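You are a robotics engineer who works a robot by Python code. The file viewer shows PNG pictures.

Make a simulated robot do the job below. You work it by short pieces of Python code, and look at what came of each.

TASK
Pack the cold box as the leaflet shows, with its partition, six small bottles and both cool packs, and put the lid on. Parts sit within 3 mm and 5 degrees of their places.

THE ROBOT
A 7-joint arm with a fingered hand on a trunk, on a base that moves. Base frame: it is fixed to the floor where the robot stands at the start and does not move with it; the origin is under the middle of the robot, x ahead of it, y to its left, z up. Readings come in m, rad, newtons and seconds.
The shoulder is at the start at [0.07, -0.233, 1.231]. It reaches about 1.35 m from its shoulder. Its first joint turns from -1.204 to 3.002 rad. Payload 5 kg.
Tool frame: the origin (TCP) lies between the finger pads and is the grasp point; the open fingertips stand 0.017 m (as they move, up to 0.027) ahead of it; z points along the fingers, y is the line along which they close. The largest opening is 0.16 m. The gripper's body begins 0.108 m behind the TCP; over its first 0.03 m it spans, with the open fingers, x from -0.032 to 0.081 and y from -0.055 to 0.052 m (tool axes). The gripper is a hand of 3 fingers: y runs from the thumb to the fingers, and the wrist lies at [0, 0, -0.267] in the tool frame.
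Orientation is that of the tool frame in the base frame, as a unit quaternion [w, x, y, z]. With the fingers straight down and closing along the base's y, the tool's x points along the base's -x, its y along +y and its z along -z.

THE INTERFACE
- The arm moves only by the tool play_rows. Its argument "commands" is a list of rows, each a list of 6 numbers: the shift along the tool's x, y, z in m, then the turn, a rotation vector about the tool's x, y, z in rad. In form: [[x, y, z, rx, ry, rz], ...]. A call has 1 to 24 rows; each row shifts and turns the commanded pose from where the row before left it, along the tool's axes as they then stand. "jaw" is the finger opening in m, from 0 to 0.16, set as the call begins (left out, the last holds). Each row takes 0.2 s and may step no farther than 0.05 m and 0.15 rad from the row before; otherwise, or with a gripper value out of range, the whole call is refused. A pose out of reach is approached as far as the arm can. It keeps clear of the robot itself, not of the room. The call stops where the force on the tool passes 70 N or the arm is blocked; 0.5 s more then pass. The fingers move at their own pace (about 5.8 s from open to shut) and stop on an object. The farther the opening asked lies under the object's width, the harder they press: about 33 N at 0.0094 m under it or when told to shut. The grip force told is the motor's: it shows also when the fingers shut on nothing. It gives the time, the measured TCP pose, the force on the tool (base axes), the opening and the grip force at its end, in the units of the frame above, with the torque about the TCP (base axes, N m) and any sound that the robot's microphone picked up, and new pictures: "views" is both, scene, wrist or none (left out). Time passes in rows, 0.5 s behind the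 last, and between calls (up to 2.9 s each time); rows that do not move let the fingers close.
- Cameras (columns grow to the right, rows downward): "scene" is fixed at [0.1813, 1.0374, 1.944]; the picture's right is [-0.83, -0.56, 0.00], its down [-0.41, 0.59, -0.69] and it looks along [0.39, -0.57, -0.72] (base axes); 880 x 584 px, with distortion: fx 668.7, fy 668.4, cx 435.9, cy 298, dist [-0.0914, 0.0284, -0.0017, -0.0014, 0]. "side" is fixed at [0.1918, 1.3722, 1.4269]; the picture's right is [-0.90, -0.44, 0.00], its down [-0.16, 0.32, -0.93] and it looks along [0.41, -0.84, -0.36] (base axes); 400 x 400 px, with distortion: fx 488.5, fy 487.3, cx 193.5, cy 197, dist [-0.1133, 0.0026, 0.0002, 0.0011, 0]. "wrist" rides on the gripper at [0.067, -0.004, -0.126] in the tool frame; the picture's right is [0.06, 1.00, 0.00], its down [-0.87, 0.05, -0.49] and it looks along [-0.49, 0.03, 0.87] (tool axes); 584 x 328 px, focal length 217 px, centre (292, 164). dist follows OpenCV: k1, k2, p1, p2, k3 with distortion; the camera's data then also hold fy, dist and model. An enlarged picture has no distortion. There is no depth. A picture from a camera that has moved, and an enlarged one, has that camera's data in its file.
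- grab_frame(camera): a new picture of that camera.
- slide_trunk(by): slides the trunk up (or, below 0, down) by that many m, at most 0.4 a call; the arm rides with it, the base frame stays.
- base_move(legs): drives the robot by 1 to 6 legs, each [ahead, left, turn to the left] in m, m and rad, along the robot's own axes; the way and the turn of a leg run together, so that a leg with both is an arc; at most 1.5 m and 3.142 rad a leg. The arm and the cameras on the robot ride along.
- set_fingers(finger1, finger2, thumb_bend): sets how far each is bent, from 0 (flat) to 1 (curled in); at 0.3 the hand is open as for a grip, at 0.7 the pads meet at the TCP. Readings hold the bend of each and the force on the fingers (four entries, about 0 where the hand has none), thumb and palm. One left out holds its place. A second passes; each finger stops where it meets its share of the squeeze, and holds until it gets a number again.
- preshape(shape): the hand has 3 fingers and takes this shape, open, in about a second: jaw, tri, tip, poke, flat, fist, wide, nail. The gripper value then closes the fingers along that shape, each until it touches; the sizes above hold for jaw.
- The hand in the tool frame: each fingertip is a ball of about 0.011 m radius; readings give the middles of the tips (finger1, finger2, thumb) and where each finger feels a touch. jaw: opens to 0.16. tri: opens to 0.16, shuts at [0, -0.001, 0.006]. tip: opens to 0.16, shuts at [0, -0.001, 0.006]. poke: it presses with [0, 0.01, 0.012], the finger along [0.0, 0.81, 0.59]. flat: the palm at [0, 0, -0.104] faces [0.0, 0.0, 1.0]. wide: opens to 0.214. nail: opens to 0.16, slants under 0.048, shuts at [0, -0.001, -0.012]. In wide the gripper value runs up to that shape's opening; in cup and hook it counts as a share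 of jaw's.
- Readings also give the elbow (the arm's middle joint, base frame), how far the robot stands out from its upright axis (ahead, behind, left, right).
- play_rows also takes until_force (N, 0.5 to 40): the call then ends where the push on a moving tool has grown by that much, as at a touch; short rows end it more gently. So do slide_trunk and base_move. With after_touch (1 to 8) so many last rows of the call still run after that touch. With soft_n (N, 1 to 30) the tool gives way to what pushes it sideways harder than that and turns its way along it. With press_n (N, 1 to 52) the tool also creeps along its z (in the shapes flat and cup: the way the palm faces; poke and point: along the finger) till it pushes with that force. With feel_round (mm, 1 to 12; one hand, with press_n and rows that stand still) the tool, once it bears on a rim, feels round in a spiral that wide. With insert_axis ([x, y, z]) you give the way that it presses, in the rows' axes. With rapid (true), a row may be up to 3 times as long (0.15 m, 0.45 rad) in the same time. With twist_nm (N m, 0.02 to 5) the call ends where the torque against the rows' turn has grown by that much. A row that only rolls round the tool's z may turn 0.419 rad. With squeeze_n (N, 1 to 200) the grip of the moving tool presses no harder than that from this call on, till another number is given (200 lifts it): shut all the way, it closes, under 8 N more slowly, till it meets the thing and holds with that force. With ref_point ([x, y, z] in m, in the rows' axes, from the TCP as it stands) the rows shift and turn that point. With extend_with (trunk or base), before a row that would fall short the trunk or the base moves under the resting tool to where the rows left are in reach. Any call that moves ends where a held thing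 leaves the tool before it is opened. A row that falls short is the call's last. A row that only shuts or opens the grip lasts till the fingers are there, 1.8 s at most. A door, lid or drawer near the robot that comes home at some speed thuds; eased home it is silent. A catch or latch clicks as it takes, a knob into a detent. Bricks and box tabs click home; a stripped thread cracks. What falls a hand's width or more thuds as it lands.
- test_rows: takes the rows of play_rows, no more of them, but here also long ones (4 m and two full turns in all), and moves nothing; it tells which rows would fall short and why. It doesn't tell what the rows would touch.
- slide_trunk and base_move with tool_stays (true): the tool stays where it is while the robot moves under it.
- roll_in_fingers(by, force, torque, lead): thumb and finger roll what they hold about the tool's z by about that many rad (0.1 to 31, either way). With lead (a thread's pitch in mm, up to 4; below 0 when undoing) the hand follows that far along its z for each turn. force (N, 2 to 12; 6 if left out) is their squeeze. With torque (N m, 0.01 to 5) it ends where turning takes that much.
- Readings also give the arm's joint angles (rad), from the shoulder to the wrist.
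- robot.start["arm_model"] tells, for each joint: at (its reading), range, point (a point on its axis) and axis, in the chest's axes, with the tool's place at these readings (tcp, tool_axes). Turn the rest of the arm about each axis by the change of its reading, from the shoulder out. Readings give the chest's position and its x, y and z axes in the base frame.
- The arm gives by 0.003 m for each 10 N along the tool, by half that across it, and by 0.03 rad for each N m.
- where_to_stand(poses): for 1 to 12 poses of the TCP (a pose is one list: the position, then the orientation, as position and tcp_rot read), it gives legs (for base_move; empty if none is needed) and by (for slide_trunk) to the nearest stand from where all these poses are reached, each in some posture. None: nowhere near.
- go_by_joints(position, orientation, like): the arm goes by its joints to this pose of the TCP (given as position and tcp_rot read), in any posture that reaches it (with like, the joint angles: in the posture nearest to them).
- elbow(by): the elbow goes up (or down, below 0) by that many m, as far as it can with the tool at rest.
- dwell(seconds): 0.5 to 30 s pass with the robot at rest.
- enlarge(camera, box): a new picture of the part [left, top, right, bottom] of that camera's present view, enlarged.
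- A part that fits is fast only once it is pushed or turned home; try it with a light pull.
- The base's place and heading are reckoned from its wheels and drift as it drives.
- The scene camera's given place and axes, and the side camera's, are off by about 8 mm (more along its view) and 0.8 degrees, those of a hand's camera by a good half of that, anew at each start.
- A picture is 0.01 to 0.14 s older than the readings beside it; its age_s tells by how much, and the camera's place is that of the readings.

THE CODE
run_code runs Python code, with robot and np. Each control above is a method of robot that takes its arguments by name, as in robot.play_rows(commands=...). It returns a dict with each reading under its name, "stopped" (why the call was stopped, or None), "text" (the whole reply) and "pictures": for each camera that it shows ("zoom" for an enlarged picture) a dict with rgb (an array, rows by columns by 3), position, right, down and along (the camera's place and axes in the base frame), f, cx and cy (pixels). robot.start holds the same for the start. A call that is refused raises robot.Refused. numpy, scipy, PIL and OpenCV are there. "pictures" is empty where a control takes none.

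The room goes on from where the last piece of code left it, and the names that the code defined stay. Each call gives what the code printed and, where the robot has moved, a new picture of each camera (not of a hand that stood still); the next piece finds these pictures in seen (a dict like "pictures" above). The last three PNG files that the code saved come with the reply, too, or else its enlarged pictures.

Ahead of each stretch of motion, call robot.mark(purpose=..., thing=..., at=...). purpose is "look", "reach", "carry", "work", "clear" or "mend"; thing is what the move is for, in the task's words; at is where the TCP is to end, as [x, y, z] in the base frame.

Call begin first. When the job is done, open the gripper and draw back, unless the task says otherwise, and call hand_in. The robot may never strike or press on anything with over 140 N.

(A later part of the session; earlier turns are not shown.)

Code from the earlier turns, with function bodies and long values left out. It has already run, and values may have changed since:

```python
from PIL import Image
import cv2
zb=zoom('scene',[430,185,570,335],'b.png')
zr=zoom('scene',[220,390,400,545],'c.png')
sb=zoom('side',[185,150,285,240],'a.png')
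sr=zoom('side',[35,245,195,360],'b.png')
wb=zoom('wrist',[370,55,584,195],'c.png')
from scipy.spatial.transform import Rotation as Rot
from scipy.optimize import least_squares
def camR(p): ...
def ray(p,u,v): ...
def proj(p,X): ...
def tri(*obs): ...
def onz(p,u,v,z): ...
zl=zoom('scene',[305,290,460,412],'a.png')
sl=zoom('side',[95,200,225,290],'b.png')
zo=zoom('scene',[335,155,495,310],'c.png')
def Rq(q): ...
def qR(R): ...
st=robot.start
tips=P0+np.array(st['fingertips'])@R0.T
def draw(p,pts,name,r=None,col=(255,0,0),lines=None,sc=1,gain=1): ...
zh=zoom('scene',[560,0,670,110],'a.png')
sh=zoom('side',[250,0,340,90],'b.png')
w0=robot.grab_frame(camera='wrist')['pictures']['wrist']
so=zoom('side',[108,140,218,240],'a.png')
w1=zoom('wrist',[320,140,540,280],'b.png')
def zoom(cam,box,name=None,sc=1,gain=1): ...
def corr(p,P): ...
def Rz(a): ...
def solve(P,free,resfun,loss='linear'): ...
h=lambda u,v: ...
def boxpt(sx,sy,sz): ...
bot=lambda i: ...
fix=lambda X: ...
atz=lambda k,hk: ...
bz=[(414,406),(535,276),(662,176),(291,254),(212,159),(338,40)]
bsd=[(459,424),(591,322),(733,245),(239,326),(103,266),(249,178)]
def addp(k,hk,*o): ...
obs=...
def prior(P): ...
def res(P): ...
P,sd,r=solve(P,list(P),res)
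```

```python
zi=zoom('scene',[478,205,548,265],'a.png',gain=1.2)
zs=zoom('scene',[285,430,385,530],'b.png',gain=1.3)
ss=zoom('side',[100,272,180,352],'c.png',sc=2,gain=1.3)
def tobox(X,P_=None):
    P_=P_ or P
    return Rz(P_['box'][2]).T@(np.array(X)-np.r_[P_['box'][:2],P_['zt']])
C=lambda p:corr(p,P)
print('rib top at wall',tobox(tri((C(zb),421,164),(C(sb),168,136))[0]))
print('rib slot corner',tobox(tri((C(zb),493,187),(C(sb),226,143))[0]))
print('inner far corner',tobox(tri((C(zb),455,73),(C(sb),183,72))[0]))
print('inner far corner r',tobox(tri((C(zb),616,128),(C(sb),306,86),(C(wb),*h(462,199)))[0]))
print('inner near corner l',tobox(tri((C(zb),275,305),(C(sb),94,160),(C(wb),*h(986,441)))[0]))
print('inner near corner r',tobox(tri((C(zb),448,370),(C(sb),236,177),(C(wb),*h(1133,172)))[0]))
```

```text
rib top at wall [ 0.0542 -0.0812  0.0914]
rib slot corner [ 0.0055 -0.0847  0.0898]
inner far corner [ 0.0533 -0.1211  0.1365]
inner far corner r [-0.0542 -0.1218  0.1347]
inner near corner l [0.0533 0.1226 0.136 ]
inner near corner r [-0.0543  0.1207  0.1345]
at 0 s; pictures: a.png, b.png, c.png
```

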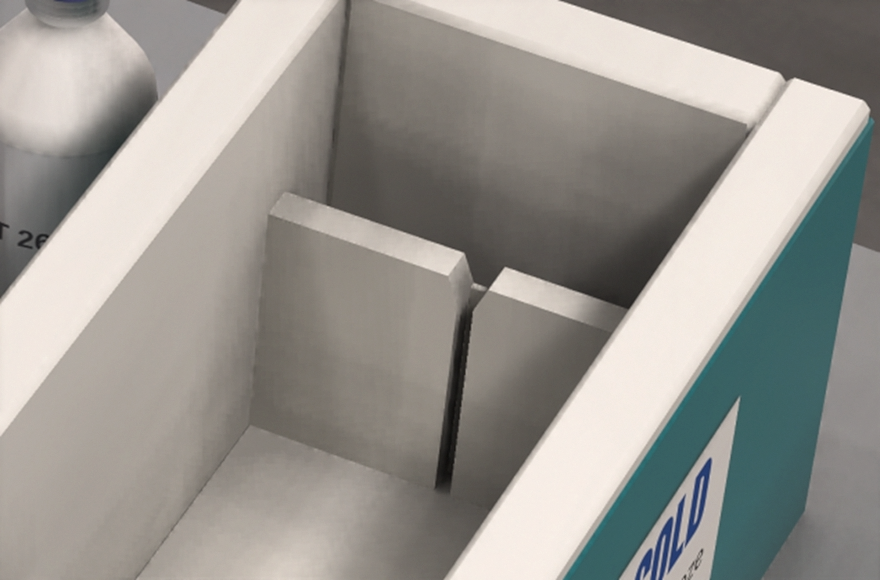

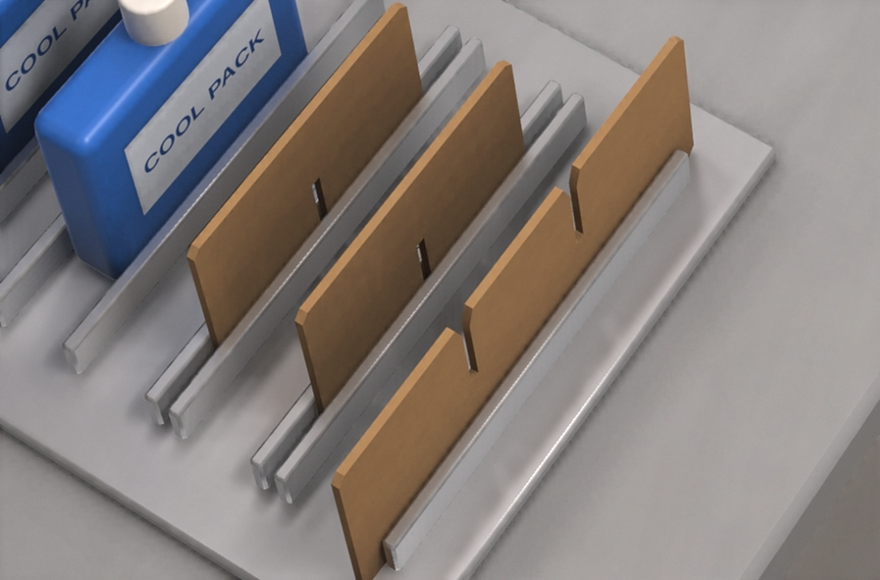

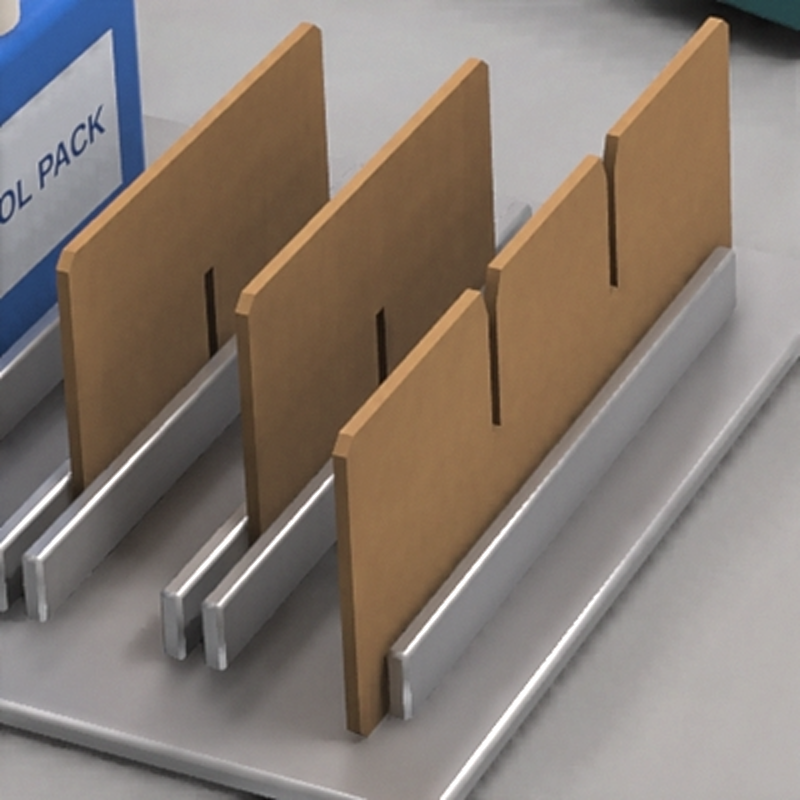

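```python
def onplane(p,u,v,X0,n):
    o,d=ray(p,u,v); return o+d*np.dot(np.array(X0)-o,n)/np.dot(d,n)
def frombox(b,P_=None):
    P_=P_ or P
    return np.r_[P_['box'][:2],P_['zt']]+Rz(P_['box'][2])@np.array(b,float)
def onb(p,u,v,ax,val):
    n=np.eye(3)[ax]; return tobox(onplane(C(p),u,v,frombox(n*val),Rz(P['box'][2])@n))
for uv in [(269,212),(285,193),(447,275),(463,253),(490,290),(506,268)]: print(uv,onb(zi,*uv,2,0.0905))
for uv in [(251,425),(436,487),(450,493),(456,304),(474,310)]: print(uv,onb(zi,*uv,1,-0.082))
print('w',[onb(wb,*h(*uv),2,0.0905) for uv in [(858,273),(880,273),(843,298),(867,297),(797,402),(818,402),(441,289),(462,289),(433,314),(456,314)]])
print('w floor',[onb(wb,*h(*uv),1,0.082) for uv in [(679,349),(724,246)]])
# strip
a=np.r_[P['Ln'],0];b=np.r_[P['Lf'],0];d=(a-b)/np.linalg.norm(a-b);n=np.array([d[1],-d[0],0]);print('rack yaw',np.arctan2(-d[0],d[1]))
m=(a+b)/2
for uv in [(344,457),(352,434),(479,292),(500,268),(597,158),(620,136),(721,20),(728,26),(358,727),(367,736),(497,425),(614,286)]:
    X=onplane(C(ss),*h(*uv),m-n*0.002,n);print(uv,np.dot(X-m,d).round(4),(X[2]-P['zt'][0]).round(4))
for uv in [(338,489),(343,475),(455,331),(470,308),(563,190),(578,169),(678,38),(683,39),(473,371),(578,234)]:
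    X=onplane(C(zs),*uv,m-n*0.002,n);print(uv,np.dot(X-m,d).round(4),(X[2]-P['zt'][0]).round(4))
zp=zoom('scene',[235,395,325,480],'a.png',gain=1.2)
sp=zoom('side',[50,252,120,322],'b.png',sc=2,gain=1.2)
sbt=zoom('side',[152,188,192,228],'c.png',sc=2,gain=1.2)
```

```text
(269, 212) [ 0.0551 -0.0832  0.0905]
(285, 193) [ 0.0548 -0.092   0.0905]
(447, 275) [ 0.006  -0.0828  0.0905]
(463, 253) [ 0.006  -0.0925  0.0905]
(490, 290) [-0.0056 -0.0828  0.0905]
(506, 268) [-0.0057 -0.0925  0.0905]
(251, 425) [ 0.0541 -0.082   0.0206]
(436, 487) [ 0.0018 -0.082   0.0221]
(450, 493) [-0.0021 -0.082   0.0218]
(456, 304) [ 0.0025 -0.082   0.0832]
(474, 310) [-0.0024 -0.082   0.0832]
w [array([-0.0061,  0.0835,  0.0905]), array([-0.0057,  0.0929,  0.0905]), array([0.0048, 0.0821, 0.0905]), array([0.0048, 0.0923, 0.0905]), array([0.0536, 0.0837, 0.0905]), array([0.0539, 0.0933, 0.0905]), array([-0.0064, -0.0926,  0.0905]), array([-0.006 , -0.0835,  0.0905]), array([ 0.0047, -0.093 ,  0.0905]), array([ 0.0051, -0.083 ,  0.0905])]
w floor [array([0.0536, 0.082 , 0.0217]), array([0.    , 0.082 , 0.0235])]
rack yaw 0.05582411882070496
(344, 457) 0.0919 0.0716
(352, 434) 0.0885 0.0747
(479, 292) 0.0353 0.0753
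(500, 268) 0.026 0.0755
(597, 158) -0.0191 0.0763
(620, 136) -0.0303 0.0755
(721, 20) -0.0823 0.0768
(728, 26) -0.0859 0.0734
(358, 727) 0.0917 0.0084
(367, 736) 0.0883 0.0039
(497, 425) 0.0297 0.0399
(614, 286) -0.0256 0.0408
(338, 489) 0.0908 0.071
(343, 475) 0.0877 0.0747
(455, 331) 0.0332 0.0751
(470, 308) 0.0254 0.077
(563, 190) -0.0225 0.0766
(578, 169) -0.0306 0.0776
(678, 38) -0.0856 0.0793
(683, 39) -0.088 0.0755
(473, 371) 0.0291 0.0433
(578, 234) -0.0264 0.0439
at 0 s; pictures: a.png, b.png, c.png
```

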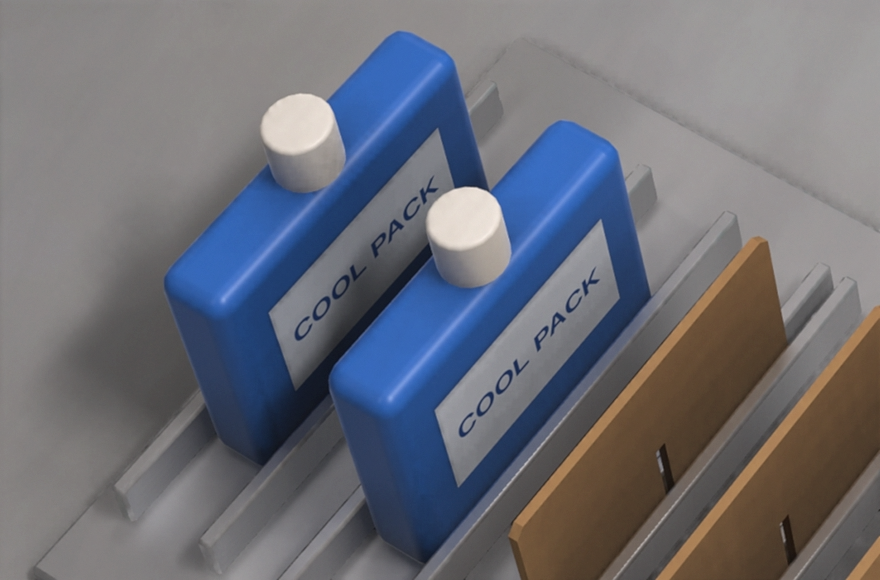

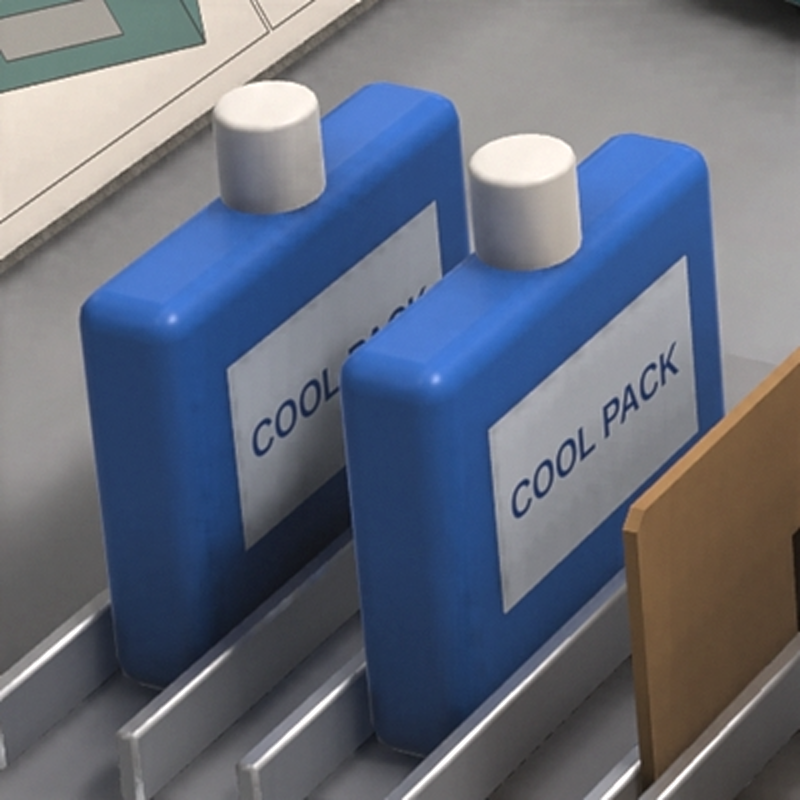

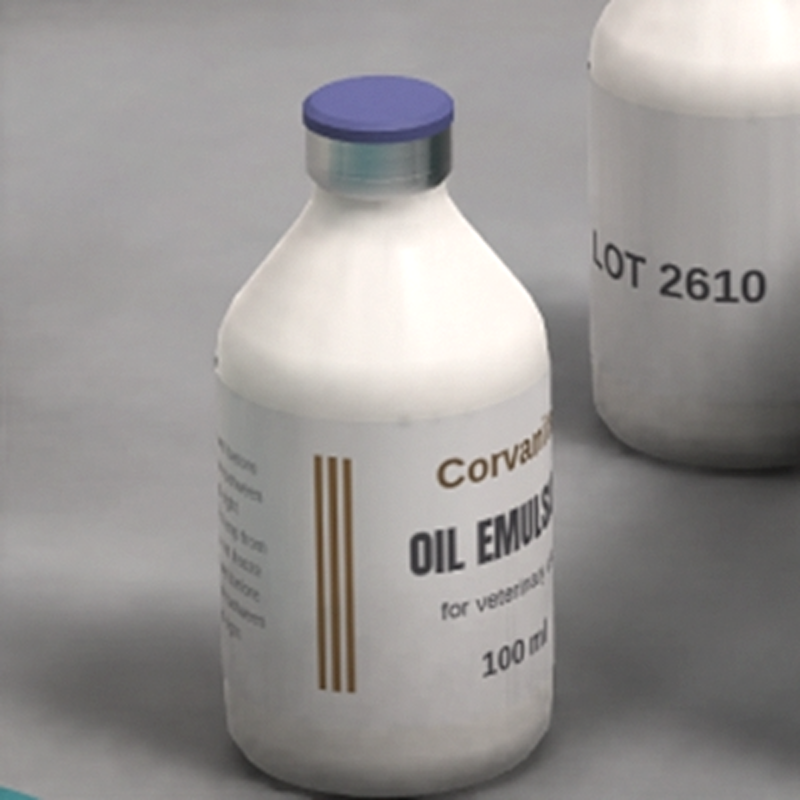

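```python
RD=np.diag([-1.,1,-1])
def Ry_(psi): return Rz(psi)@RD
pose=lambda p,psi:[float(v) for v in p]+qR(Ry_(psi))
H=np.pi/2
poses=[pose([0.638,0.63,0.88],H+.056),pose([0.722,0.636,0.88],H+.056),pose([0.837,0.641,0.92],.056),pose([0.837,0.641,1.08],.056),
 pose([0.70,0,0.9],H+.1),pose([0.70,0,0.9],.1),pose([1.123,-0.12,0.92],0),pose([1.123,-0.12,1.08],0),pose([1.107,0.04,0.92],0),pose([0.8,0.335,0.85],-.18),pose([0.71,-0.11,1.08],H+.1),pose([0.68,-0.06,1.08],0)]
print(robot.where_to_stand(poses=poses))
AM=st['arm_model']
def fk(q,chest=None,axes=None):
    chest=np.array(st['chest position']) if chest is None else np.array(chest)
    A=np.array(st['chest axes']).T if axes is None else np.array(axes).T
    R=np.eye(3);t=np.zeros(3);pts=[]
    for i in range(7):
        p=np.array(AM['point'][i]);a=np.array(AM['axis'][i]);a=a/np.linalg.norm(a)
        pts.append(chest+A@(R@p+t))
        Ri=Rot.from_rotvec(a*(q[i]-AM['at'][i])).as_matrix()
        t=R@(p-Ri@p)+t;R=R@Ri
    return chest+A@(R@np.array(AM['tcp'])+t),A@R@np.array(AM['tool_axes']).T,np.array(pts)
print(fk(st['joint angles']))
lo,hi=np.array(AM['range']).T
def ik(p,R,chest,q0):
    f=lambda q:(lambda r:np.r_[(r[0]-p)*100,Rot.from_matrix(r[1]@R.T).as_rotvec()*30,(q-q0)*0.05])(fk(q,chest))
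    r=least_squares(f,np.clip(q0,lo+.06,hi-.06),bounds=(lo+.05,hi-.05));return r.x,np.linalg.norm(r.fun[:6])
for dx,dy in [(0.15,0.3),(0.2,0.4),(0.15,0.45)]:
    print(dx,dy)
    for ps in poses:
        ch=np.array(st['chest position'])+[dx,dy,0]
        q,e=ik(np.array(ps[:3]),Rq(ps[3:]),ch,np.array(st['joint angles']));print(np.round(ps[:3],2),np.round(q,2),round(e,2),fk(q,ch)[2][3].round(2))
S0=dict(st['pictures']['scene'],cam='scene');D0=dict(st['pictures']['side'],cam='side')
print('table corners',onz(C(S0),584,241,0.816),onz(C(S0),373,164,0.816),onz(C(S0),55,444,0.816),onz(C(S0),360,583,0.816))
print('leg foot',onz(C(S0),526,424,0))
print('leaflet',tri((C(S0),299,161),(C(D0),87,131)),tri((C(S0),361,269),(C(D0),132,215)),tri((C(S0),241,386),(C(D0),48,275)))
print('sign',tri((C(S0),276,34),(C(D0),73,50)),tri((C(S0),272,2),(C(D0),72,28)))
```

```text
{'stopped': None, 'text': 'legs: [[0.225, 0.3, 0.0]]\nby: 0.0', 'legs': [[0.225, 0.3, 0.0]], 'by': 0.0, 'pictures': {}}
(array([ 0.6619, -0.3679,  1.2046]), array([[-1.    , -0.0015,  0.0034],
       [-0.0016,  1.    , -0.004 ],
       [-0.0034, -0.004 , -1.    ]]), array([[ 0.0708, -0.1454,  1.2303],
       [ 0.0708, -0.2333,  1.2302],
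       [ 0.1169, -0.3307,  1.3597],
       [ 0.2596, -0.5447,  1.6595],
       [ 0.6073, -0.3301,  1.5395],
       [ 0.661 , -0.3669,  1.4713],
       [ 0.6612, -0.3671,  1.4163]]))
0.15 0.3
[0.64 0.63 0.88] [-1.1   2.52  1.13  2.41 -0.58  0.05  0.16] 33.4 [ 0.65 -0.23  1.43]
[0.72 0.64 0.88] [-1.1   2.52  1.11  2.32 -0.57  0.06  0.08] 34.07 [ 0.65 -0.24  1.43]
[0.84 0.64 0.92] [-1.1   2.52  1.13  2.2  -0.59  0.1   1.58] 34.59 [ 0.65 -0.23  1.43]
[0.84 0.64 1.08] [-1.1   2.52  1.35  2.15 -0.73  0.22  1.65] 31.64 [ 0.65 -0.23  1.44]
[0.7 0.  0.9] [-0.7   2.48  0.41  2.34 -0.77  0.15 -0.32] 0.0 [ 0.54 -0.27  1.55]
[0.7 0.  0.9] [-0.72  2.44  0.46  2.34 -0.82  0.15  1.24] 0.0 [ 0.54 -0.28  1.54]
[ 1.12 -0.12  0.92] [-1.1   2.52  0.73  1.31 -1.01  0.47  0.69] 4.5 [ 0.65 -0.24  1.42]
[ 1.12 -0.12  1.08] [-1.1   2.52  1.05  1.14 -1.42  0.43  0.47] 3.44 [ 0.65 -0.24  1.43]
[1.11 0.04 0.92] [-1.1   2.52  0.87  1.53 -0.97  0.35  0.92] 7.93 [ 0.65 -0.24  1.42]
[0.8  0.34 0.85] [-1.1   2.52  0.97  2.2  -0.8   0.09  1.7 ] 14.16 [ 0.65 -0.24  1.43]
[ 0.71 -0.11  1.08] [-0.25  2.41  0.23  2.24 -0.93  0.53 -0.61] 0.0 [ 0.36 -0.3   1.63]
[ 0.68 -0.06  1.08] [-0.3   2.34  0.41  2.33 -1.02  0.51  1.19] 0.0 [ 0.37 -0.32  1.61]
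0.2 0.4
[0.64 0.63 0.88] [-1.1   2.52  1.12  2.46 -0.67  0.07  0.2 ] 26.01 [ 0.7  -0.13  1.43]
[0.72 0.64 0.88] [-1.1   2.52  1.1   2.38 -0.66  0.06  0.12] 26.25 [ 0.7  -0.14  1.43]
[0.84 0.64 0.92] [-1.1   2.52  1.14  2.24 -0.69  0.12  1.6 ] 26.32 [ 0.7  -0.13  1.43]
[0.84 0.64 1.08] [-1.1   2.52  1.4   2.19 -0.88  0.27  1.68] 23.61 [ 0.7  -0.13  1.44]
[0.7 0.  0.9] [-0.53  2.26  0.23  2.39 -0.88  0.12 -0.54] 0.0 [ 0.49 -0.26  1.53]
[0.7 0.  0.9] [-0.55  2.23  0.27  2.39 -0.92  0.12  1.03] 0.0 [ 0.48 -0.27  1.51]
[ 1.12 -0.12  0.92] [-1.1   2.52  0.62  1.2  -1.07  0.58  0.54] 0.08 [ 0.7  -0.14  1.41]
[ 1.12 -0.12  1.08] [-1.02  2.52  0.8   1.08 -1.42  0.58  0.32] 0.19 [ 0.68 -0.14  1.46]
[1.11 0.04 0.92] [-1.1   2.52  0.81  1.45 -1.09  0.42  0.79] 1.94 [ 0.7  -0.14  1.42]
[0.8  0.34 0.85] [-1.1   2.52  0.95  2.25 -0.92  0.08  1.72] 7.0 [ 0.7  -0.14  1.42]
[ 0.71 -0.11  1.08] [-0.05  2.35 -0.04  2.24 -0.95  0.52 -0.83] 0.0 [ 0.33 -0.23  1.62]
[ 0.68 -0.06  1.08] [-0.05  2.22  0.14  2.35 -1.12  0.5   0.95] 0.0 [ 0.32 -0.28  1.57]
0.15 0.45
[0.64 0.63 0.88] [-1.1   2.52  1.1   2.42 -0.72  0.06  0.15] 22.13 [ 0.65 -0.09  1.43]
[0.72 0.64 0.88] [-1.1   2.52  1.08  2.32 -0.71  0.08  0.05] 22.78 [ 0.65 -0.09  1.43]
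[0.84 0.64 0.92] [-1.1   2.52  1.12  2.17 -0.73  0.13  1.53] 23.45 [ 0.65 -0.08  1.43]
[0.84 0.64 1.08] [-1.1   2.52  1.38  2.11 -0.94  0.28  1.59] 20.88 [ 0.65 -0.08  1.44]
[0.7 0.  0.9] [-0.52  2.3   0.14  2.25 -0.81  0.2  -0.66] 0.0 [ 0.44 -0.2   1.54]
[0.7 0.  0.9] [-0.54  2.22  0.22  2.25 -0.91  0.18  0.89] 0.0 [ 0.43 -0.23  1.51]
[ 1.12 -0.12  0.92] [-1.1   2.52  0.54  1.11 -0.95  0.63  0.52] 3.02 [ 0.65 -0.1   1.41]
[ 1.12 -0.12  1.08] [-1.09  2.52  0.85  0.9  -1.42  0.55  0.19] 2.54 [ 0.65 -0.09  1.43]
[1.11 0.04 0.92] [-1.1   2.52  0.75  1.34 -1.03  0.46  0.71] 3.71 [ 0.65 -0.09  1.42]
[0.8  0.34 0.85] [-1.1   2.52  0.91  2.14 -0.95  0.11  1.62] 4.75 [ 0.65 -0.09  1.42]
[ 0.71 -0.11  1.08] [-0.14  2.43 -0.12  2.09 -0.84  0.57 -0.92] 0.0 [ 0.32 -0.15  1.64]
[ 0.68 -0.06  1.08] [-0.11  2.24  0.09  2.2  -1.11  0.5   0.82] 0.0 [ 0.3  -0.22  1.58]
table corners [ 0.5996 -0.2634  0.816 ] [ 1.2589 -0.2191  0.816 ] [1.1825 0.8923 0.816 ] [0.5201 0.7514 0.816 ]
leg foot [ 0.643  -0.2109  0.    ]
leaflet (array([1.1435, 0.168 , 1.0864]), [0.0003, 0.0003]) (array([0.9981, 0.155 , 0.822 ]), [0.0009, 0.0009]) (array([0.9822, 0.5739, 0.8176]), [0.0006, 0.0006])
sign (array([1.2403, 0.0899, 1.3288]), [0.0002, 0.0002]) (array([1.2394, 0.0885, 1.3975]), [0.0002, 0.0002])
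at 0 s; pictures: scene, wrist, side
```

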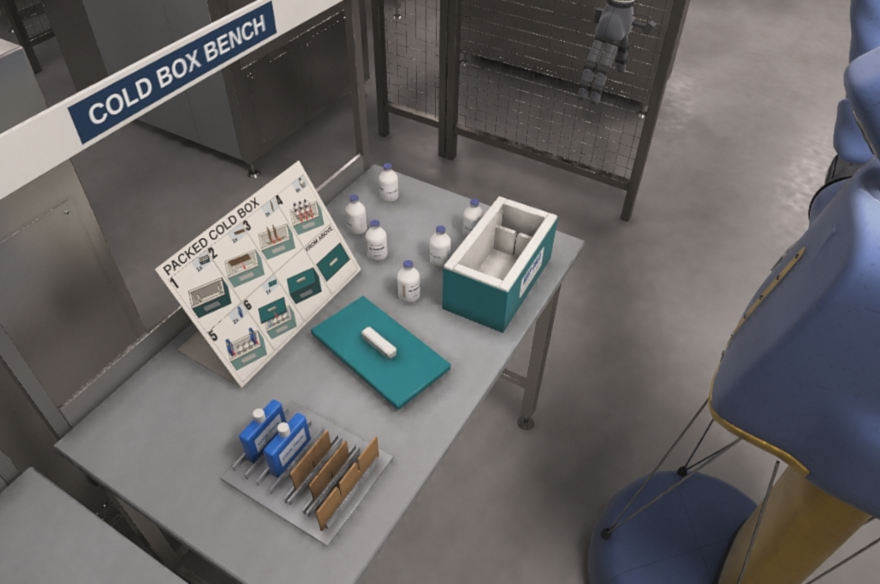

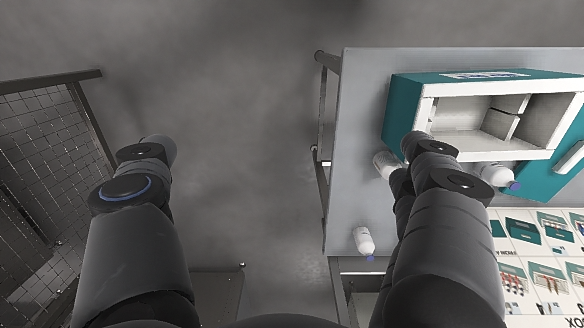

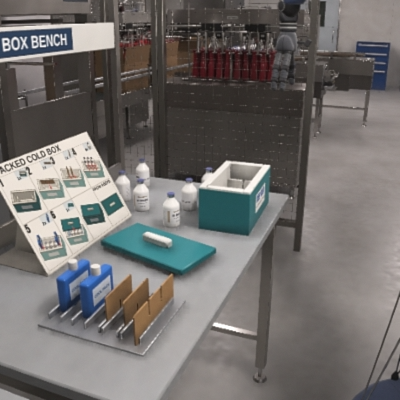

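```python
import time
PT=np.array(AM['point']);AX=np.array(AM['axis']);AX/=np.linalg.norm(AX,axis=1)[:,None];AT=np.array(AM['at'])
KK=[np.array([[0,-a[2],a[1]],[a[2],0,-a[0]],[-a[1],a[0],0]]) for a in AX]
TA=np.array(AM['tool_axes']).T;TC=np.array(AM['tcp'])
def fkc(q):
    R=np.eye(3);t=np.zeros(3);pts=np.zeros((7,3));ax=np.zeros((7,3))
    for i in range(7):
        pts[i]=R@PT[i]+t;ax[i]=R@AX[i];th=q[i]-AT[i]
        Ri=np.eye(3)+np.sin(th)*KK[i]+(1-np.cos(th))*KK[i]@KK[i]
        t=R@(PT[i]-Ri@PT[i])+t;R=R@Ri
    return R@TC+t,R@TA,pts,ax
mid=(lo+hi)/2;half=(hi-lo)/2
def ikc(p,R,q,n=70):
    q=np.array(q,float)
    for it in range(n):
        x,Rr,pts,ax=fkc(q)
        e=np.r_[p-x,0.3*cv2.Rodrigues(R@Rr.T)[0][:,0]]
        J=np.vstack([np.cross(ax,x-pts).T,0.3*ax.T])
        Ji=J.T@np.linalg.inv(J@J.T+1e-4*np.eye(6))
        g=np.exp(-(q-lo)/0.15)-np.exp(-(hi-q)/0.15)
        N=np.linalg.svd(J)[2][-1]
        dq=Ji@e+(N*(N@g)/ (np.abs(g).sum()+1e-3)*0.08 if it<n-4 else 0)
        q=np.clip(q+dq/max(1,np.abs(dq).max()/0.3),lo,hi)
    return q,np.linalg.norm(e)
def evalstand(x,y,yaw,dz,q0,verb=False):
    A=Rz(yaw);ch=np.array([x,y,1.2297+dz]);ms=[]
    for ps in poses:
        q,e=ikc(A.T@(np.array(ps[:3])-ch),A.T@Rq(ps[3:]),q0,40)
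        m=min((q-lo).min(),(hi-q).min())-e*10;ms.append(m)
        if verb: print(np.round(ps[:3],2),q.round(2),round(m,2),(ch+A@fkc(q)[2][3]).round(2))
        elif m<0: break
    return min(ms)
qA=np.array(st['joint angles']);qB=np.array([1.9,0.6,-1.9,1.6,-1.0,0.3,0.5])
t0=time.time()
for nm,q0,yaws in (('A',qA,(0.4,0.7,1.0,1.3)),('B',qB,(0,0.3))):
    out=[]
    for x in (0.0,0.1,0.2):
        for y in (0.15,0.3,0.45):
            for yaw in yaws:
                for dz in (0,0.12,-0.12):
                    out.append((round(evalstand(x,y,yaw,dz,q0),2),x,y,yaw,dz))
    out.sort(reverse=True);print(nm,out[:14],time.time()-t0);print([o for o in out if o[4]==0][:8])
```

```text
A [(np.float64(0.14), 0.0, 0.45, 0.7, 0), (np.float64(0.05), 0.0, 0.45, 0.7, -0.12), (np.float64(0.05), 0.0, 0.3, 1.0, 0.12), (np.float64(0.04), 0.1, 0.45, 0.7, 0), (np.float64(0.04), 0.0, 0.15, 1.0, 0), (np.float64(0.01), 0.1, 0.45, 0.7, 0.12), (np.float64(-0.01), 0.0, 0.3, 0.7, -0.12), (np.float64(-0.03), 0.1, 0.45, 1.0, 0), (np.float64(-0.03), 0.1, 0.15, 1.0, -0.12), (np.float64(-0.05), 0.1, 0.45, 1.3, 0.12), (np.float64(-0.06), 0.2, 0.3, 1.0, 0.12), (np.float64(-0.07), 0.0, 0.15, 1.0, 0.12), (np.float64(-0.08), 0.2, 0.45, 0.7, 0), (np.float64(-0.09), 0.1, 0.3, 1.0, -0.12)] 5.533909320831299
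[(np.float64(0.14), 0.0, 0.45, 0.7, 0), (np.float64(0.04), 0.1, 0.45, 0.7, 0), (np.float64(0.04), 0.0, 0.15, 1.0, 0), (np.float64(-0.03), 0.1, 0.45, 1.0, 0), (np.float64(-0.08), 0.2, 0.45, 0.7, 0), (np.float64(-0.09), 0.0, 0.3, 0.7, 0), (np.float64(-0.1), 0.0, 0.3, 1.0, 0), (np.float64(-0.23), 0.2, 0.3, 1.3, 0)]
B [(np.float64(0.12), 0.1, 0.3, 0, 0.12), (np.float64(0.08), 0.0, 0.15, 0.3, 0.12), (np.float64(0.06), 0.2, 0.3, 0, 0.12), (np.float64(0.05), 0.1, 0.15, 0.3, 0.12), (np.float64(0.04), 0.2, 0.45, 0.3, 0.12), (np.float64(0.03), 0.2, 0.3, 0, 0), (np.float64(0.02), 0.1, 0.3, 0, 0), (np.float64(-0.01), 0.1, 0.15, 0.3, 0), (np.float64(-0.02), 0.2, 0.45, 0, -0.12), (np.float64(-0.02), 0.2, 0.3, 0, -0.12), (np.float64(-0.03), 0.2, 0.45, 0.3, 0), (np.float64(-0.05), 0.1, 0.45, 0, 0.12), (np.float64(-0.1), 0.1, 0.3, 0.3, -0.12), (np.float64(-0.1), 0.0, 0.3, 0.3, 0.12)] 10.658055305480957
[(np.float64(0.03), 0.2, 0.3, 0, 0), (np.float64(0.02), 0.1, 0.3, 0, 0), (np.float64(-0.01), 0.1, 0.15, 0.3, 0), (np.float64(-0.03), 0.2, 0.45, 0.3, 0), (np.float64(-0.1), 0.0, 0.3, 0, 0), (np.float64(-0.36), 0.2, 0.3, 0.3, 0), (np.float64(-0.38), 0.0, 0.45, 0.3, 0), (np.float64(-0.43), 0.2, 0.15, 0.3, 0)]
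at 0 s; pictures: none, as the robot has not moved
```

```python
def ikc(p,R,q,n=70):
    q=np.array(q,float)
    for it in range(n):
        x,Rr,pts,ax=fkc(q)
        e=np.r_[p-x,0.3*cv2.Rodrigues(R@Rr.T)[0][:,0]]
        J=np.vstack([np.cross(ax,x-pts).T,0.3*ax.T])
        Ji=J.T@np.linalg.inv(J@J.T+1e-4*np.eye(6))
        g=np.exp(-(q-lo)/0.1)-np.exp(-(hi-q)/0.1)
        N=np.linalg.svd(J)[2][-1]
        dq=Ji@e+(N*(N@g)/ (np.abs(g).sum()+1e-4)*0.15 if it<n-3 else 0)
        q=q+dq/max(1,np.abs(dq).max()/0.3)
    return q,np.linalg.norm(e)
evalstand(0,0.45,0.7,0,qA,True);print()
evalstand(0.1,0.3,0,0.12,qB,True);print()
evalstand(0.225,0.3,0,0.0,qB,True);print()
from scipy.optimize import minimize
def ev2(v,q0):
    x,y,yaw,dz=v;A=Rz(yaw);ch=np.array([x,y,1.2297+dz]);ms=[];q=q0
    for ps in poses:
        q,e=ikc(A.T@(np.array(ps[:3])-ch),A.T@Rq(ps[3:]),q0,30)
        ms.append(min((q-lo).min(),(hi-q).min())-e*10)
    return -min(ms)+max(0,x-0.18)*5
for q0,v0 in ((qA,[0,0.45,0.7,0]),(qB,[0.1,0.35,0,0.12])):
    r=minimize(ev2,v0,args=(q0,),method='Nelder-Mead',options=dict(maxfev=90,initial_simplex=np.vstack([v0,v0+np.diag([.06,.1,.2,.1])])));print(r.x,r.fun)
    evalstand(*r.x,q0,True)
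```

```text
[0.64 0.63 0.88] [-0.94  2.39  0.72  2.21 -1.    0.14  0.37] 0.18 [0.71 0.27 1.46]
[0.72 0.64 0.88] [-0.94  2.38  0.67  2.03 -0.99  0.21  0.2 ] 0.19 [0.71 0.27 1.46]
[0.84 0.64 0.92] [-0.94  2.39  0.66  1.78 -1.05  0.35  1.55] 0.18 [0.71 0.27 1.46]
[0.84 0.64 1.08] [-0.75  2.41  0.7   1.73 -1.22  0.53  1.48] 0.16 [0.67 0.25 1.53]
[0.7 0.  0.9] [ 0.67  2.2  -1.2   2.08 -0.98  0.23 -0.92] 0.36 [ 0.37 -0.16  1.48]
[0.7 0.  0.9] [ 0.67  2.2  -1.2   2.08 -0.98  0.23  0.65] 0.36 [ 0.37 -0.16  1.48]
[ 1.12 -0.12  0.92] [-0.88  2.07 -0.43  0.75 -0.43  1.1   0.77] 0.27 [0.69 0.08 1.37]
[ 1.12 -0.12  1.08] [-0.73  2.17 -0.58  0.68 -0.58  1.29  0.63] 0.4 [0.67 0.1  1.43]
[1.11 0.04 0.92] [-0.73  2.11 -0.17  1.03 -0.85  0.81  0.65] 0.42 [0.67 0.09 1.42]
[0.8  0.34 0.85] [-0.43  2.05 -0.04  2.05 -0.93  0.17  1.51] 0.46 [0.63 0.03 1.45]
[ 0.71 -0.11  1.08] [ 0.67  2.39 -1.06  1.87 -1.18  0.52 -1.22] 0.18 [ 0.29 -0.14  1.55]
[ 0.68 -0.06  1.08] [ 0.72  2.41 -1.02  2.01 -1.21  0.49  0.56] 0.16 [ 0.26 -0.15  1.54]

[0.64 0.63 0.88] [ 1.69 -0.24 -1.93  1.65 -1.17  0.09  0.26] 0.16 [0.7  0.24 1.4 ]
[0.72 0.64 0.88] [ 1.68 -0.24 -1.96  1.47 -1.17  0.15  0.09] 0.16 [0.7  0.24 1.4 ]
[0.84 0.64 0.92] [ 1.72 -0.27 -1.99  1.19 -1.19  0.31  1.43] 0.13 [0.69 0.26 1.42]
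[0.84 0.64 1.08] [ 1.98 -0.27 -2.    1.25 -1.16  0.55  1.49] 0.13 [0.66 0.26 1.55]
[0.7 0.  0.9] [ 1.86  0.9  -2.19  2.14 -1.14 -0.05 -0.49] 0.33 [ 0.53 -0.35  1.44]
[0.7 0.  0.9] [ 1.86  0.9  -2.19  2.14 -1.14 -0.05  1.08] 0.33 [ 0.53 -0.35  1.44]
[ 1.12 -0.12  0.92] [ 1.67  0.39 -2.26  0.7  -1.19  0.55  0.38] 0.28 [ 0.7  -0.11  1.38]
[ 1.12 -0.12  1.08] [ 1.87  0.37 -2.38  0.74 -1.29  0.7   0.35] 0.17 [ 0.68 -0.11  1.48]
[1.11 0.04 0.92] [ 1.71  0.32 -2.22  0.92 -1.15  0.47  0.66] 0.32 [ 0.71 -0.07  1.41]
[0.8  0.34 0.85] [ 1.74  0.23 -2.13  1.76 -1.03  0.07  1.68] 0.43 [ 0.72 -0.02  1.43]
[ 0.71 -0.11  1.08] [ 2.31  1.04 -2.35  2.13 -1.29  0.24 -0.7 ] 0.17 [ 0.41 -0.4   1.54]
[ 0.68 -0.06  1.08] [ 2.31  1.   -2.32  2.23 -1.26  0.24  1.12] 0.2 [ 0.42 -0.39  1.55]

[0.64 0.63 0.88] [ 1.91 -0.28 -1.8   1.91 -1.16  0.2   0.57] 0.12 [0.79 0.26 1.4 ]
[0.72 0.64 0.88] [ 1.91 -0.25 -1.85  1.78 -1.14  0.25  0.4 ] 0.16 [0.8  0.24 1.4 ]
[0.84 0.64 0.92] [ 1.96 -0.23 -1.92  1.56 -1.13  0.39  1.75] 0.17 [0.79 0.24 1.43]
[0.84 0.64 1.08] [ 2.23 -0.21 -1.9   1.55 -1.08  0.66  1.76] 0.19 [0.72 0.23 1.56]
[0.7 0.  0.9] [ 2.18  0.99 -2.26  2.49 -1.22  0.07 -0.28] 0.03 [ 0.58 -0.38  1.4 ]
[0.7 0.  0.9] [ 2.17  1.   -2.24  2.49 -1.23  0.07  1.29] 0.03 [ 0.58 -0.38  1.4 ]
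[ 1.12 -0.12  0.92] [ 1.98  0.66 -2.28  1.33 -1.21  0.42  0.64] 0.26 [ 0.72 -0.25  1.4 ]
[ 1.12 -0.12  1.08] [ 2.19  0.58 -2.38  1.29 -1.3   0.61  0.57] 0.16 [ 0.7  -0.22  1.49]
[1.11 0.04 0.92] [ 1.99  0.52 -2.24  1.47 -1.16  0.41  0.91] 0.31 [ 0.76 -0.18  1.42]
[0.8  0.34 0.85] [ 1.97  0.24 -2.1   2.12 -1.01  0.12  1.98] 0.4 [ 0.81 -0.03  1.43]
[ 0.71 -0.11  1.08] [ 2.76  1.13 -2.46  2.37 -1.44  0.46 -0.62] 0.03 [ 0.41 -0.43  1.46]
[ 0.68 -0.06  1.08] [ 2.73  1.09 -2.39  2.47 -1.37  0.5   1.23] 0.04 [ 0.43 -0.41  1.48]

[-0.0071  0.4515  0.7234  0.0396] -0.17893199954596206
[0.64 0.63 0.88] [-0.97  2.39  0.63  2.19 -0.93  0.09  0.35] 0.18 [0.71 0.29 1.49]
[0.72 0.64 0.88] [-0.97  2.38  0.59  2.02 -0.92  0.17  0.2 ] 0.19 [0.71 0.29 1.49]
[0.84 0.64 0.92] [-0.96  2.38  0.59  1.77 -0.97  0.33  1.56] 0.19 [0.71 0.28 1.49]
[0.84 0.64 1.08] [-0.77  2.37  0.66  1.75 -1.18  0.49  1.49] 0.19 [0.67 0.25 1.55]
[0.7 0.  0.9] [ 0.68  2.17 -1.29  2.06 -0.93  0.19 -0.93] 0.39 [ 0.38 -0.15  1.5 ]
[0.7 0.  0.9] [ 0.69  2.17 -1.29  2.06 -0.93  0.19  0.64] 0.39 [ 0.38 -0.15  1.5 ]
[ 1.12 -0.12  0.92] [-0.96  2.02 -0.41  0.71 -0.34  1.1   0.84] 0.19 [0.69 0.08 1.38]
[ 1.12 -0.12  1.08] [-0.74  2.12 -0.59  0.69 -0.49  1.26  0.71] 0.41 [0.67 0.1  1.46]
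[1.11 0.04 0.92] [-0.78  2.07 -0.19  1.01 -0.77  0.8   0.69] 0.37 [0.68 0.09 1.44]
[0.8  0.34 0.85] [-0.47  2.01 -0.06  2.02 -0.9   0.13  1.49] 0.49 [0.63 0.04 1.47]
[ 0.71 -0.11  1.08] [ 0.7   2.37 -1.15  1.87 -1.14  0.47 -1.21] 0.2 [ 0.29 -0.14  1.57]
[ 0.68 -0.06  1.08] [ 0.76  2.39 -1.11  2.01 -1.18  0.44  0.57] 0.18 [ 0.27 -0.15  1.56]
[ 0.1756  0.4634 -0.1778  0.2524] -0.22381252377428223
[0.64 0.63 0.88] [ 1.47 -0.18 -2.04  1.86 -1.15 -0.22  0.21] 0.23 [0.76 0.26 1.41]
[0.72 0.64 0.88] [ 1.49 -0.16 -2.03  1.7  -1.14 -0.13  0.04] 0.24 [0.76 0.25 1.42]
[0.84 0.64 0.92] [ 1.55 -0.18 -2.01  1.48 -1.13  0.02  1.43] 0.22 [0.76 0.26 1.46]
[0.84 0.64 1.08] [ 1.84 -0.17 -1.98  1.62 -1.1   0.24  1.56] 0.24 [0.75 0.26 1.62]
[0.7 0.  0.9] [ 1.56  0.99 -2.11  1.99 -1.07 -0.21 -0.9 ] 0.4 [ 0.45 -0.28  1.47]
[0.7 0.  0.9] [ 1.56  0.99 -2.11  1.99 -1.07 -0.21  0.67] 0.4 [ 0.45 -0.28  1.47]
[ 1.12 -0.12  0.92] [ 1.44  0.24 -2.33  0.36 -1.09  0.67  0.16] 0.23 [0.72 0.03 1.39]
[ 1.12 -0.12  1.08] [ 1.69  0.34 -2.29  0.64 -1.22  0.61  0.19] 0.25 [ 0.7  -0.03  1.52]
[1.11 0.04 0.92] [ 1.54  0.31 -2.15  0.86 -1.09  0.35  0.46] 0.38 [ 0.71 -0.01  1.45]
[0.8  0.34 0.85] [ 1.51  0.33 -2.11  1.8  -1.03 -0.18  1.44] 0.44 [ 0.71 -0.02  1.43]
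[ 0.71 -0.11  1.08] [ 2.01  1.13 -2.26  2.   -1.24  0.06 -1.04] 0.23 [ 0.36 -0.31  1.58]
[ 0.68 -0.06  1.08] [ 2.02  1.13 -2.26  2.12 -1.23  0.02  0.76] 0.23 [ 0.36 -0.3   1.58]
at 0 s; pictures: none, as the robot has not moved
```

```python
th=0.72;D=np.array([-0.005,0.452,0]);v=Rz(-th/2)@D*(th/2)/np.sin(th/2);print(v)
robot.mark(purpose='reach',thing='long partition strip',at=[0.74,0.61,1.2])
S=robot.base_move(legs=[[float(v[0]),float(v[1]),th]])
print(S['text'])
```

```text
[0.1579 0.4341 0.    ]
clock: 3.1
position: [0.7385, 0.5999, 1.2002]
tcp_rot: [-0.002, -0.349, 0.937, -0.001]
contact_force: [-0.3, 0.3, 1.1]
torque: [-0.04, -0.02, 0.0]
gripper_width: 0.1602
grasp_force: 0.1
shape: jaw
bend: [0.3, 0.3, 0.3]
finger forces: [0.0, 0.1, 0.0, 0.0, 0.0, 0.0]
fingertips: [[0.0148, 0.0901, 0.0061], [-0.0151, 0.0903, 0.0065], [0.0001, -0.0926, 0.0052]]
joint angles: [-0.344, 2.525, 0.449, 1.946, -1.077, 0.759, 0.97]
elbow: [0.5444, 0.2054, 1.658]
trunk travel left (down, up): [-0.621, 0.319]
robot x, y, heading: [-0.0056, 0.4473, 0.712]
stands out: [0.732, 0.28, 0.28, 0.649]
chest position: [-0.0024, 0.4464, 1.2296]
chest axes: [[0.756, 0.6546, -0.0035], [-0.6546, 0.756, 0.0038], [0.0052, -0.0006, 1.0]]
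at 3 s; pictures: scene, wrist, side
```

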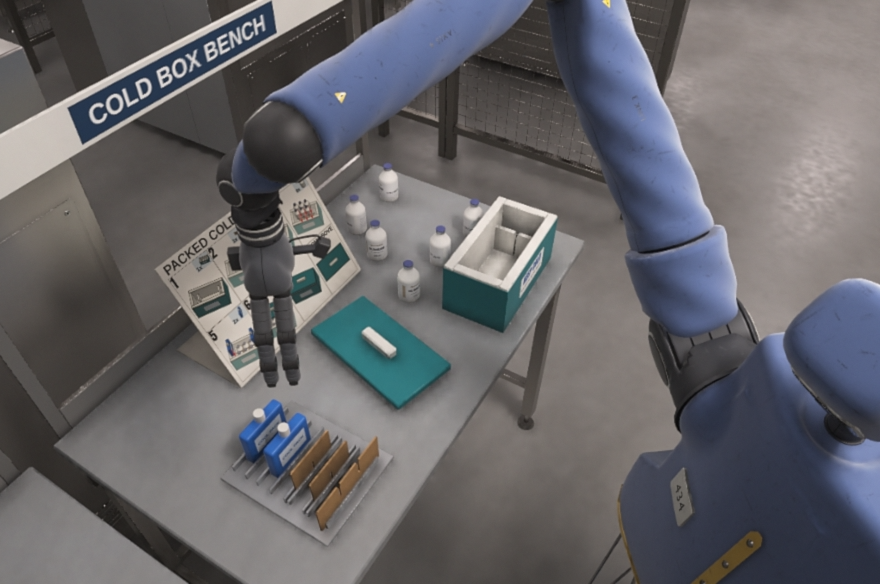

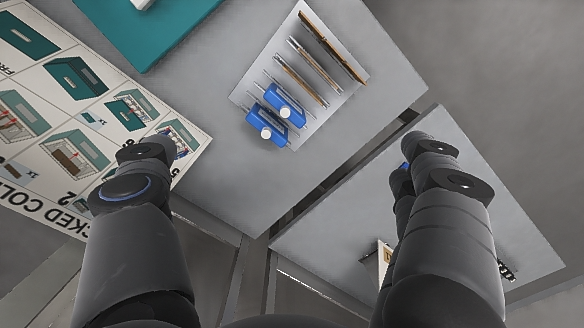

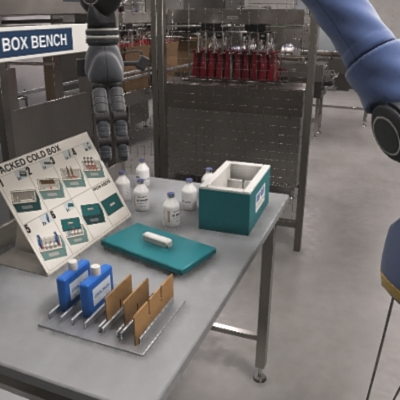

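```python
print(seen['scene']['position'],seen['scene']['along'])
def tipsW(S): return np.array(S['position'])+np.array(S['fingertips'])@Rq(S['tcp_rot']).T
S1=S;tips1=tipsW(S)
w2=zoom('wrist',[215,0,385,155],'a.png',sc=2)
w2b=zoom('wrist',[270,0,380,115])
zh2=zoom('scene',[235,310,325,395]);sh2=zoom('side',[80,110,140,175])
draw(C(zh2),tips1,'b.png',0.011,gain=1.6);draw(C(sh2),tips1,'c.png',0.011,sc=2,gain=1.6)
print(proj(C(zh2),tips1),proj(C(sh2),tips1)*2+.5)
print({k:v for k,v in w2.items() if k!='rgb'})
for k,hk in [('Ln','hs'),('Lf','hs'),('C1n','hs'),('C1f','hs'),('C2n','hs'),('C2f','hs'),('p1','hp'),('p2','hp'),('p3','hp'),('k1','hc'),('k2','hc')]:
    print(k,proj(C(w2),atz(k,hk)(P))*2+.5)
```

```text
[0.1813 1.0374 1.944 ] [ 0.3915 -0.572  -0.7208]
[[ 576.0563  397.8381]
 [ 431.7551  411.7175]
 [ 538.1131 -205.3468]] [[618.8207 511.5226]
 [416.3128 529.1025]
 [389.4972 249.7849]]
{'position': array([0.6922, 0.5548, 1.327 ]), 'right': array([-0.7004,  0.7138,  0.0011]), 'down': array([0.6231, 0.6107, 0.4885]), 'along': array([ 0.3481,  0.3429, -0.8725]), 'f': 458.3, 'cx': 275.1, 'cy': 347.0, 'age_s': 0.034, 'cam': 'wrist'}
Ln [[888.9207 376.6591]]
Lf [[612.2127  76.7074]]
C1n [[773.0206 394.6264]]
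C1f [[608.5252 233.0182]]
C2n [[708.7278 463.1576]]
C2f [[545.2811 312.908 ]]
p1 [[902.549  336.4938]]
p2 [[609.4    17.789]]
p3 [[588.8846 656.5211]]
k1 [[546.5494 499.7489]]
k2 [[468.4111 589.2063]]
at 3 s; pictures: a.png, b.png, c.png
```

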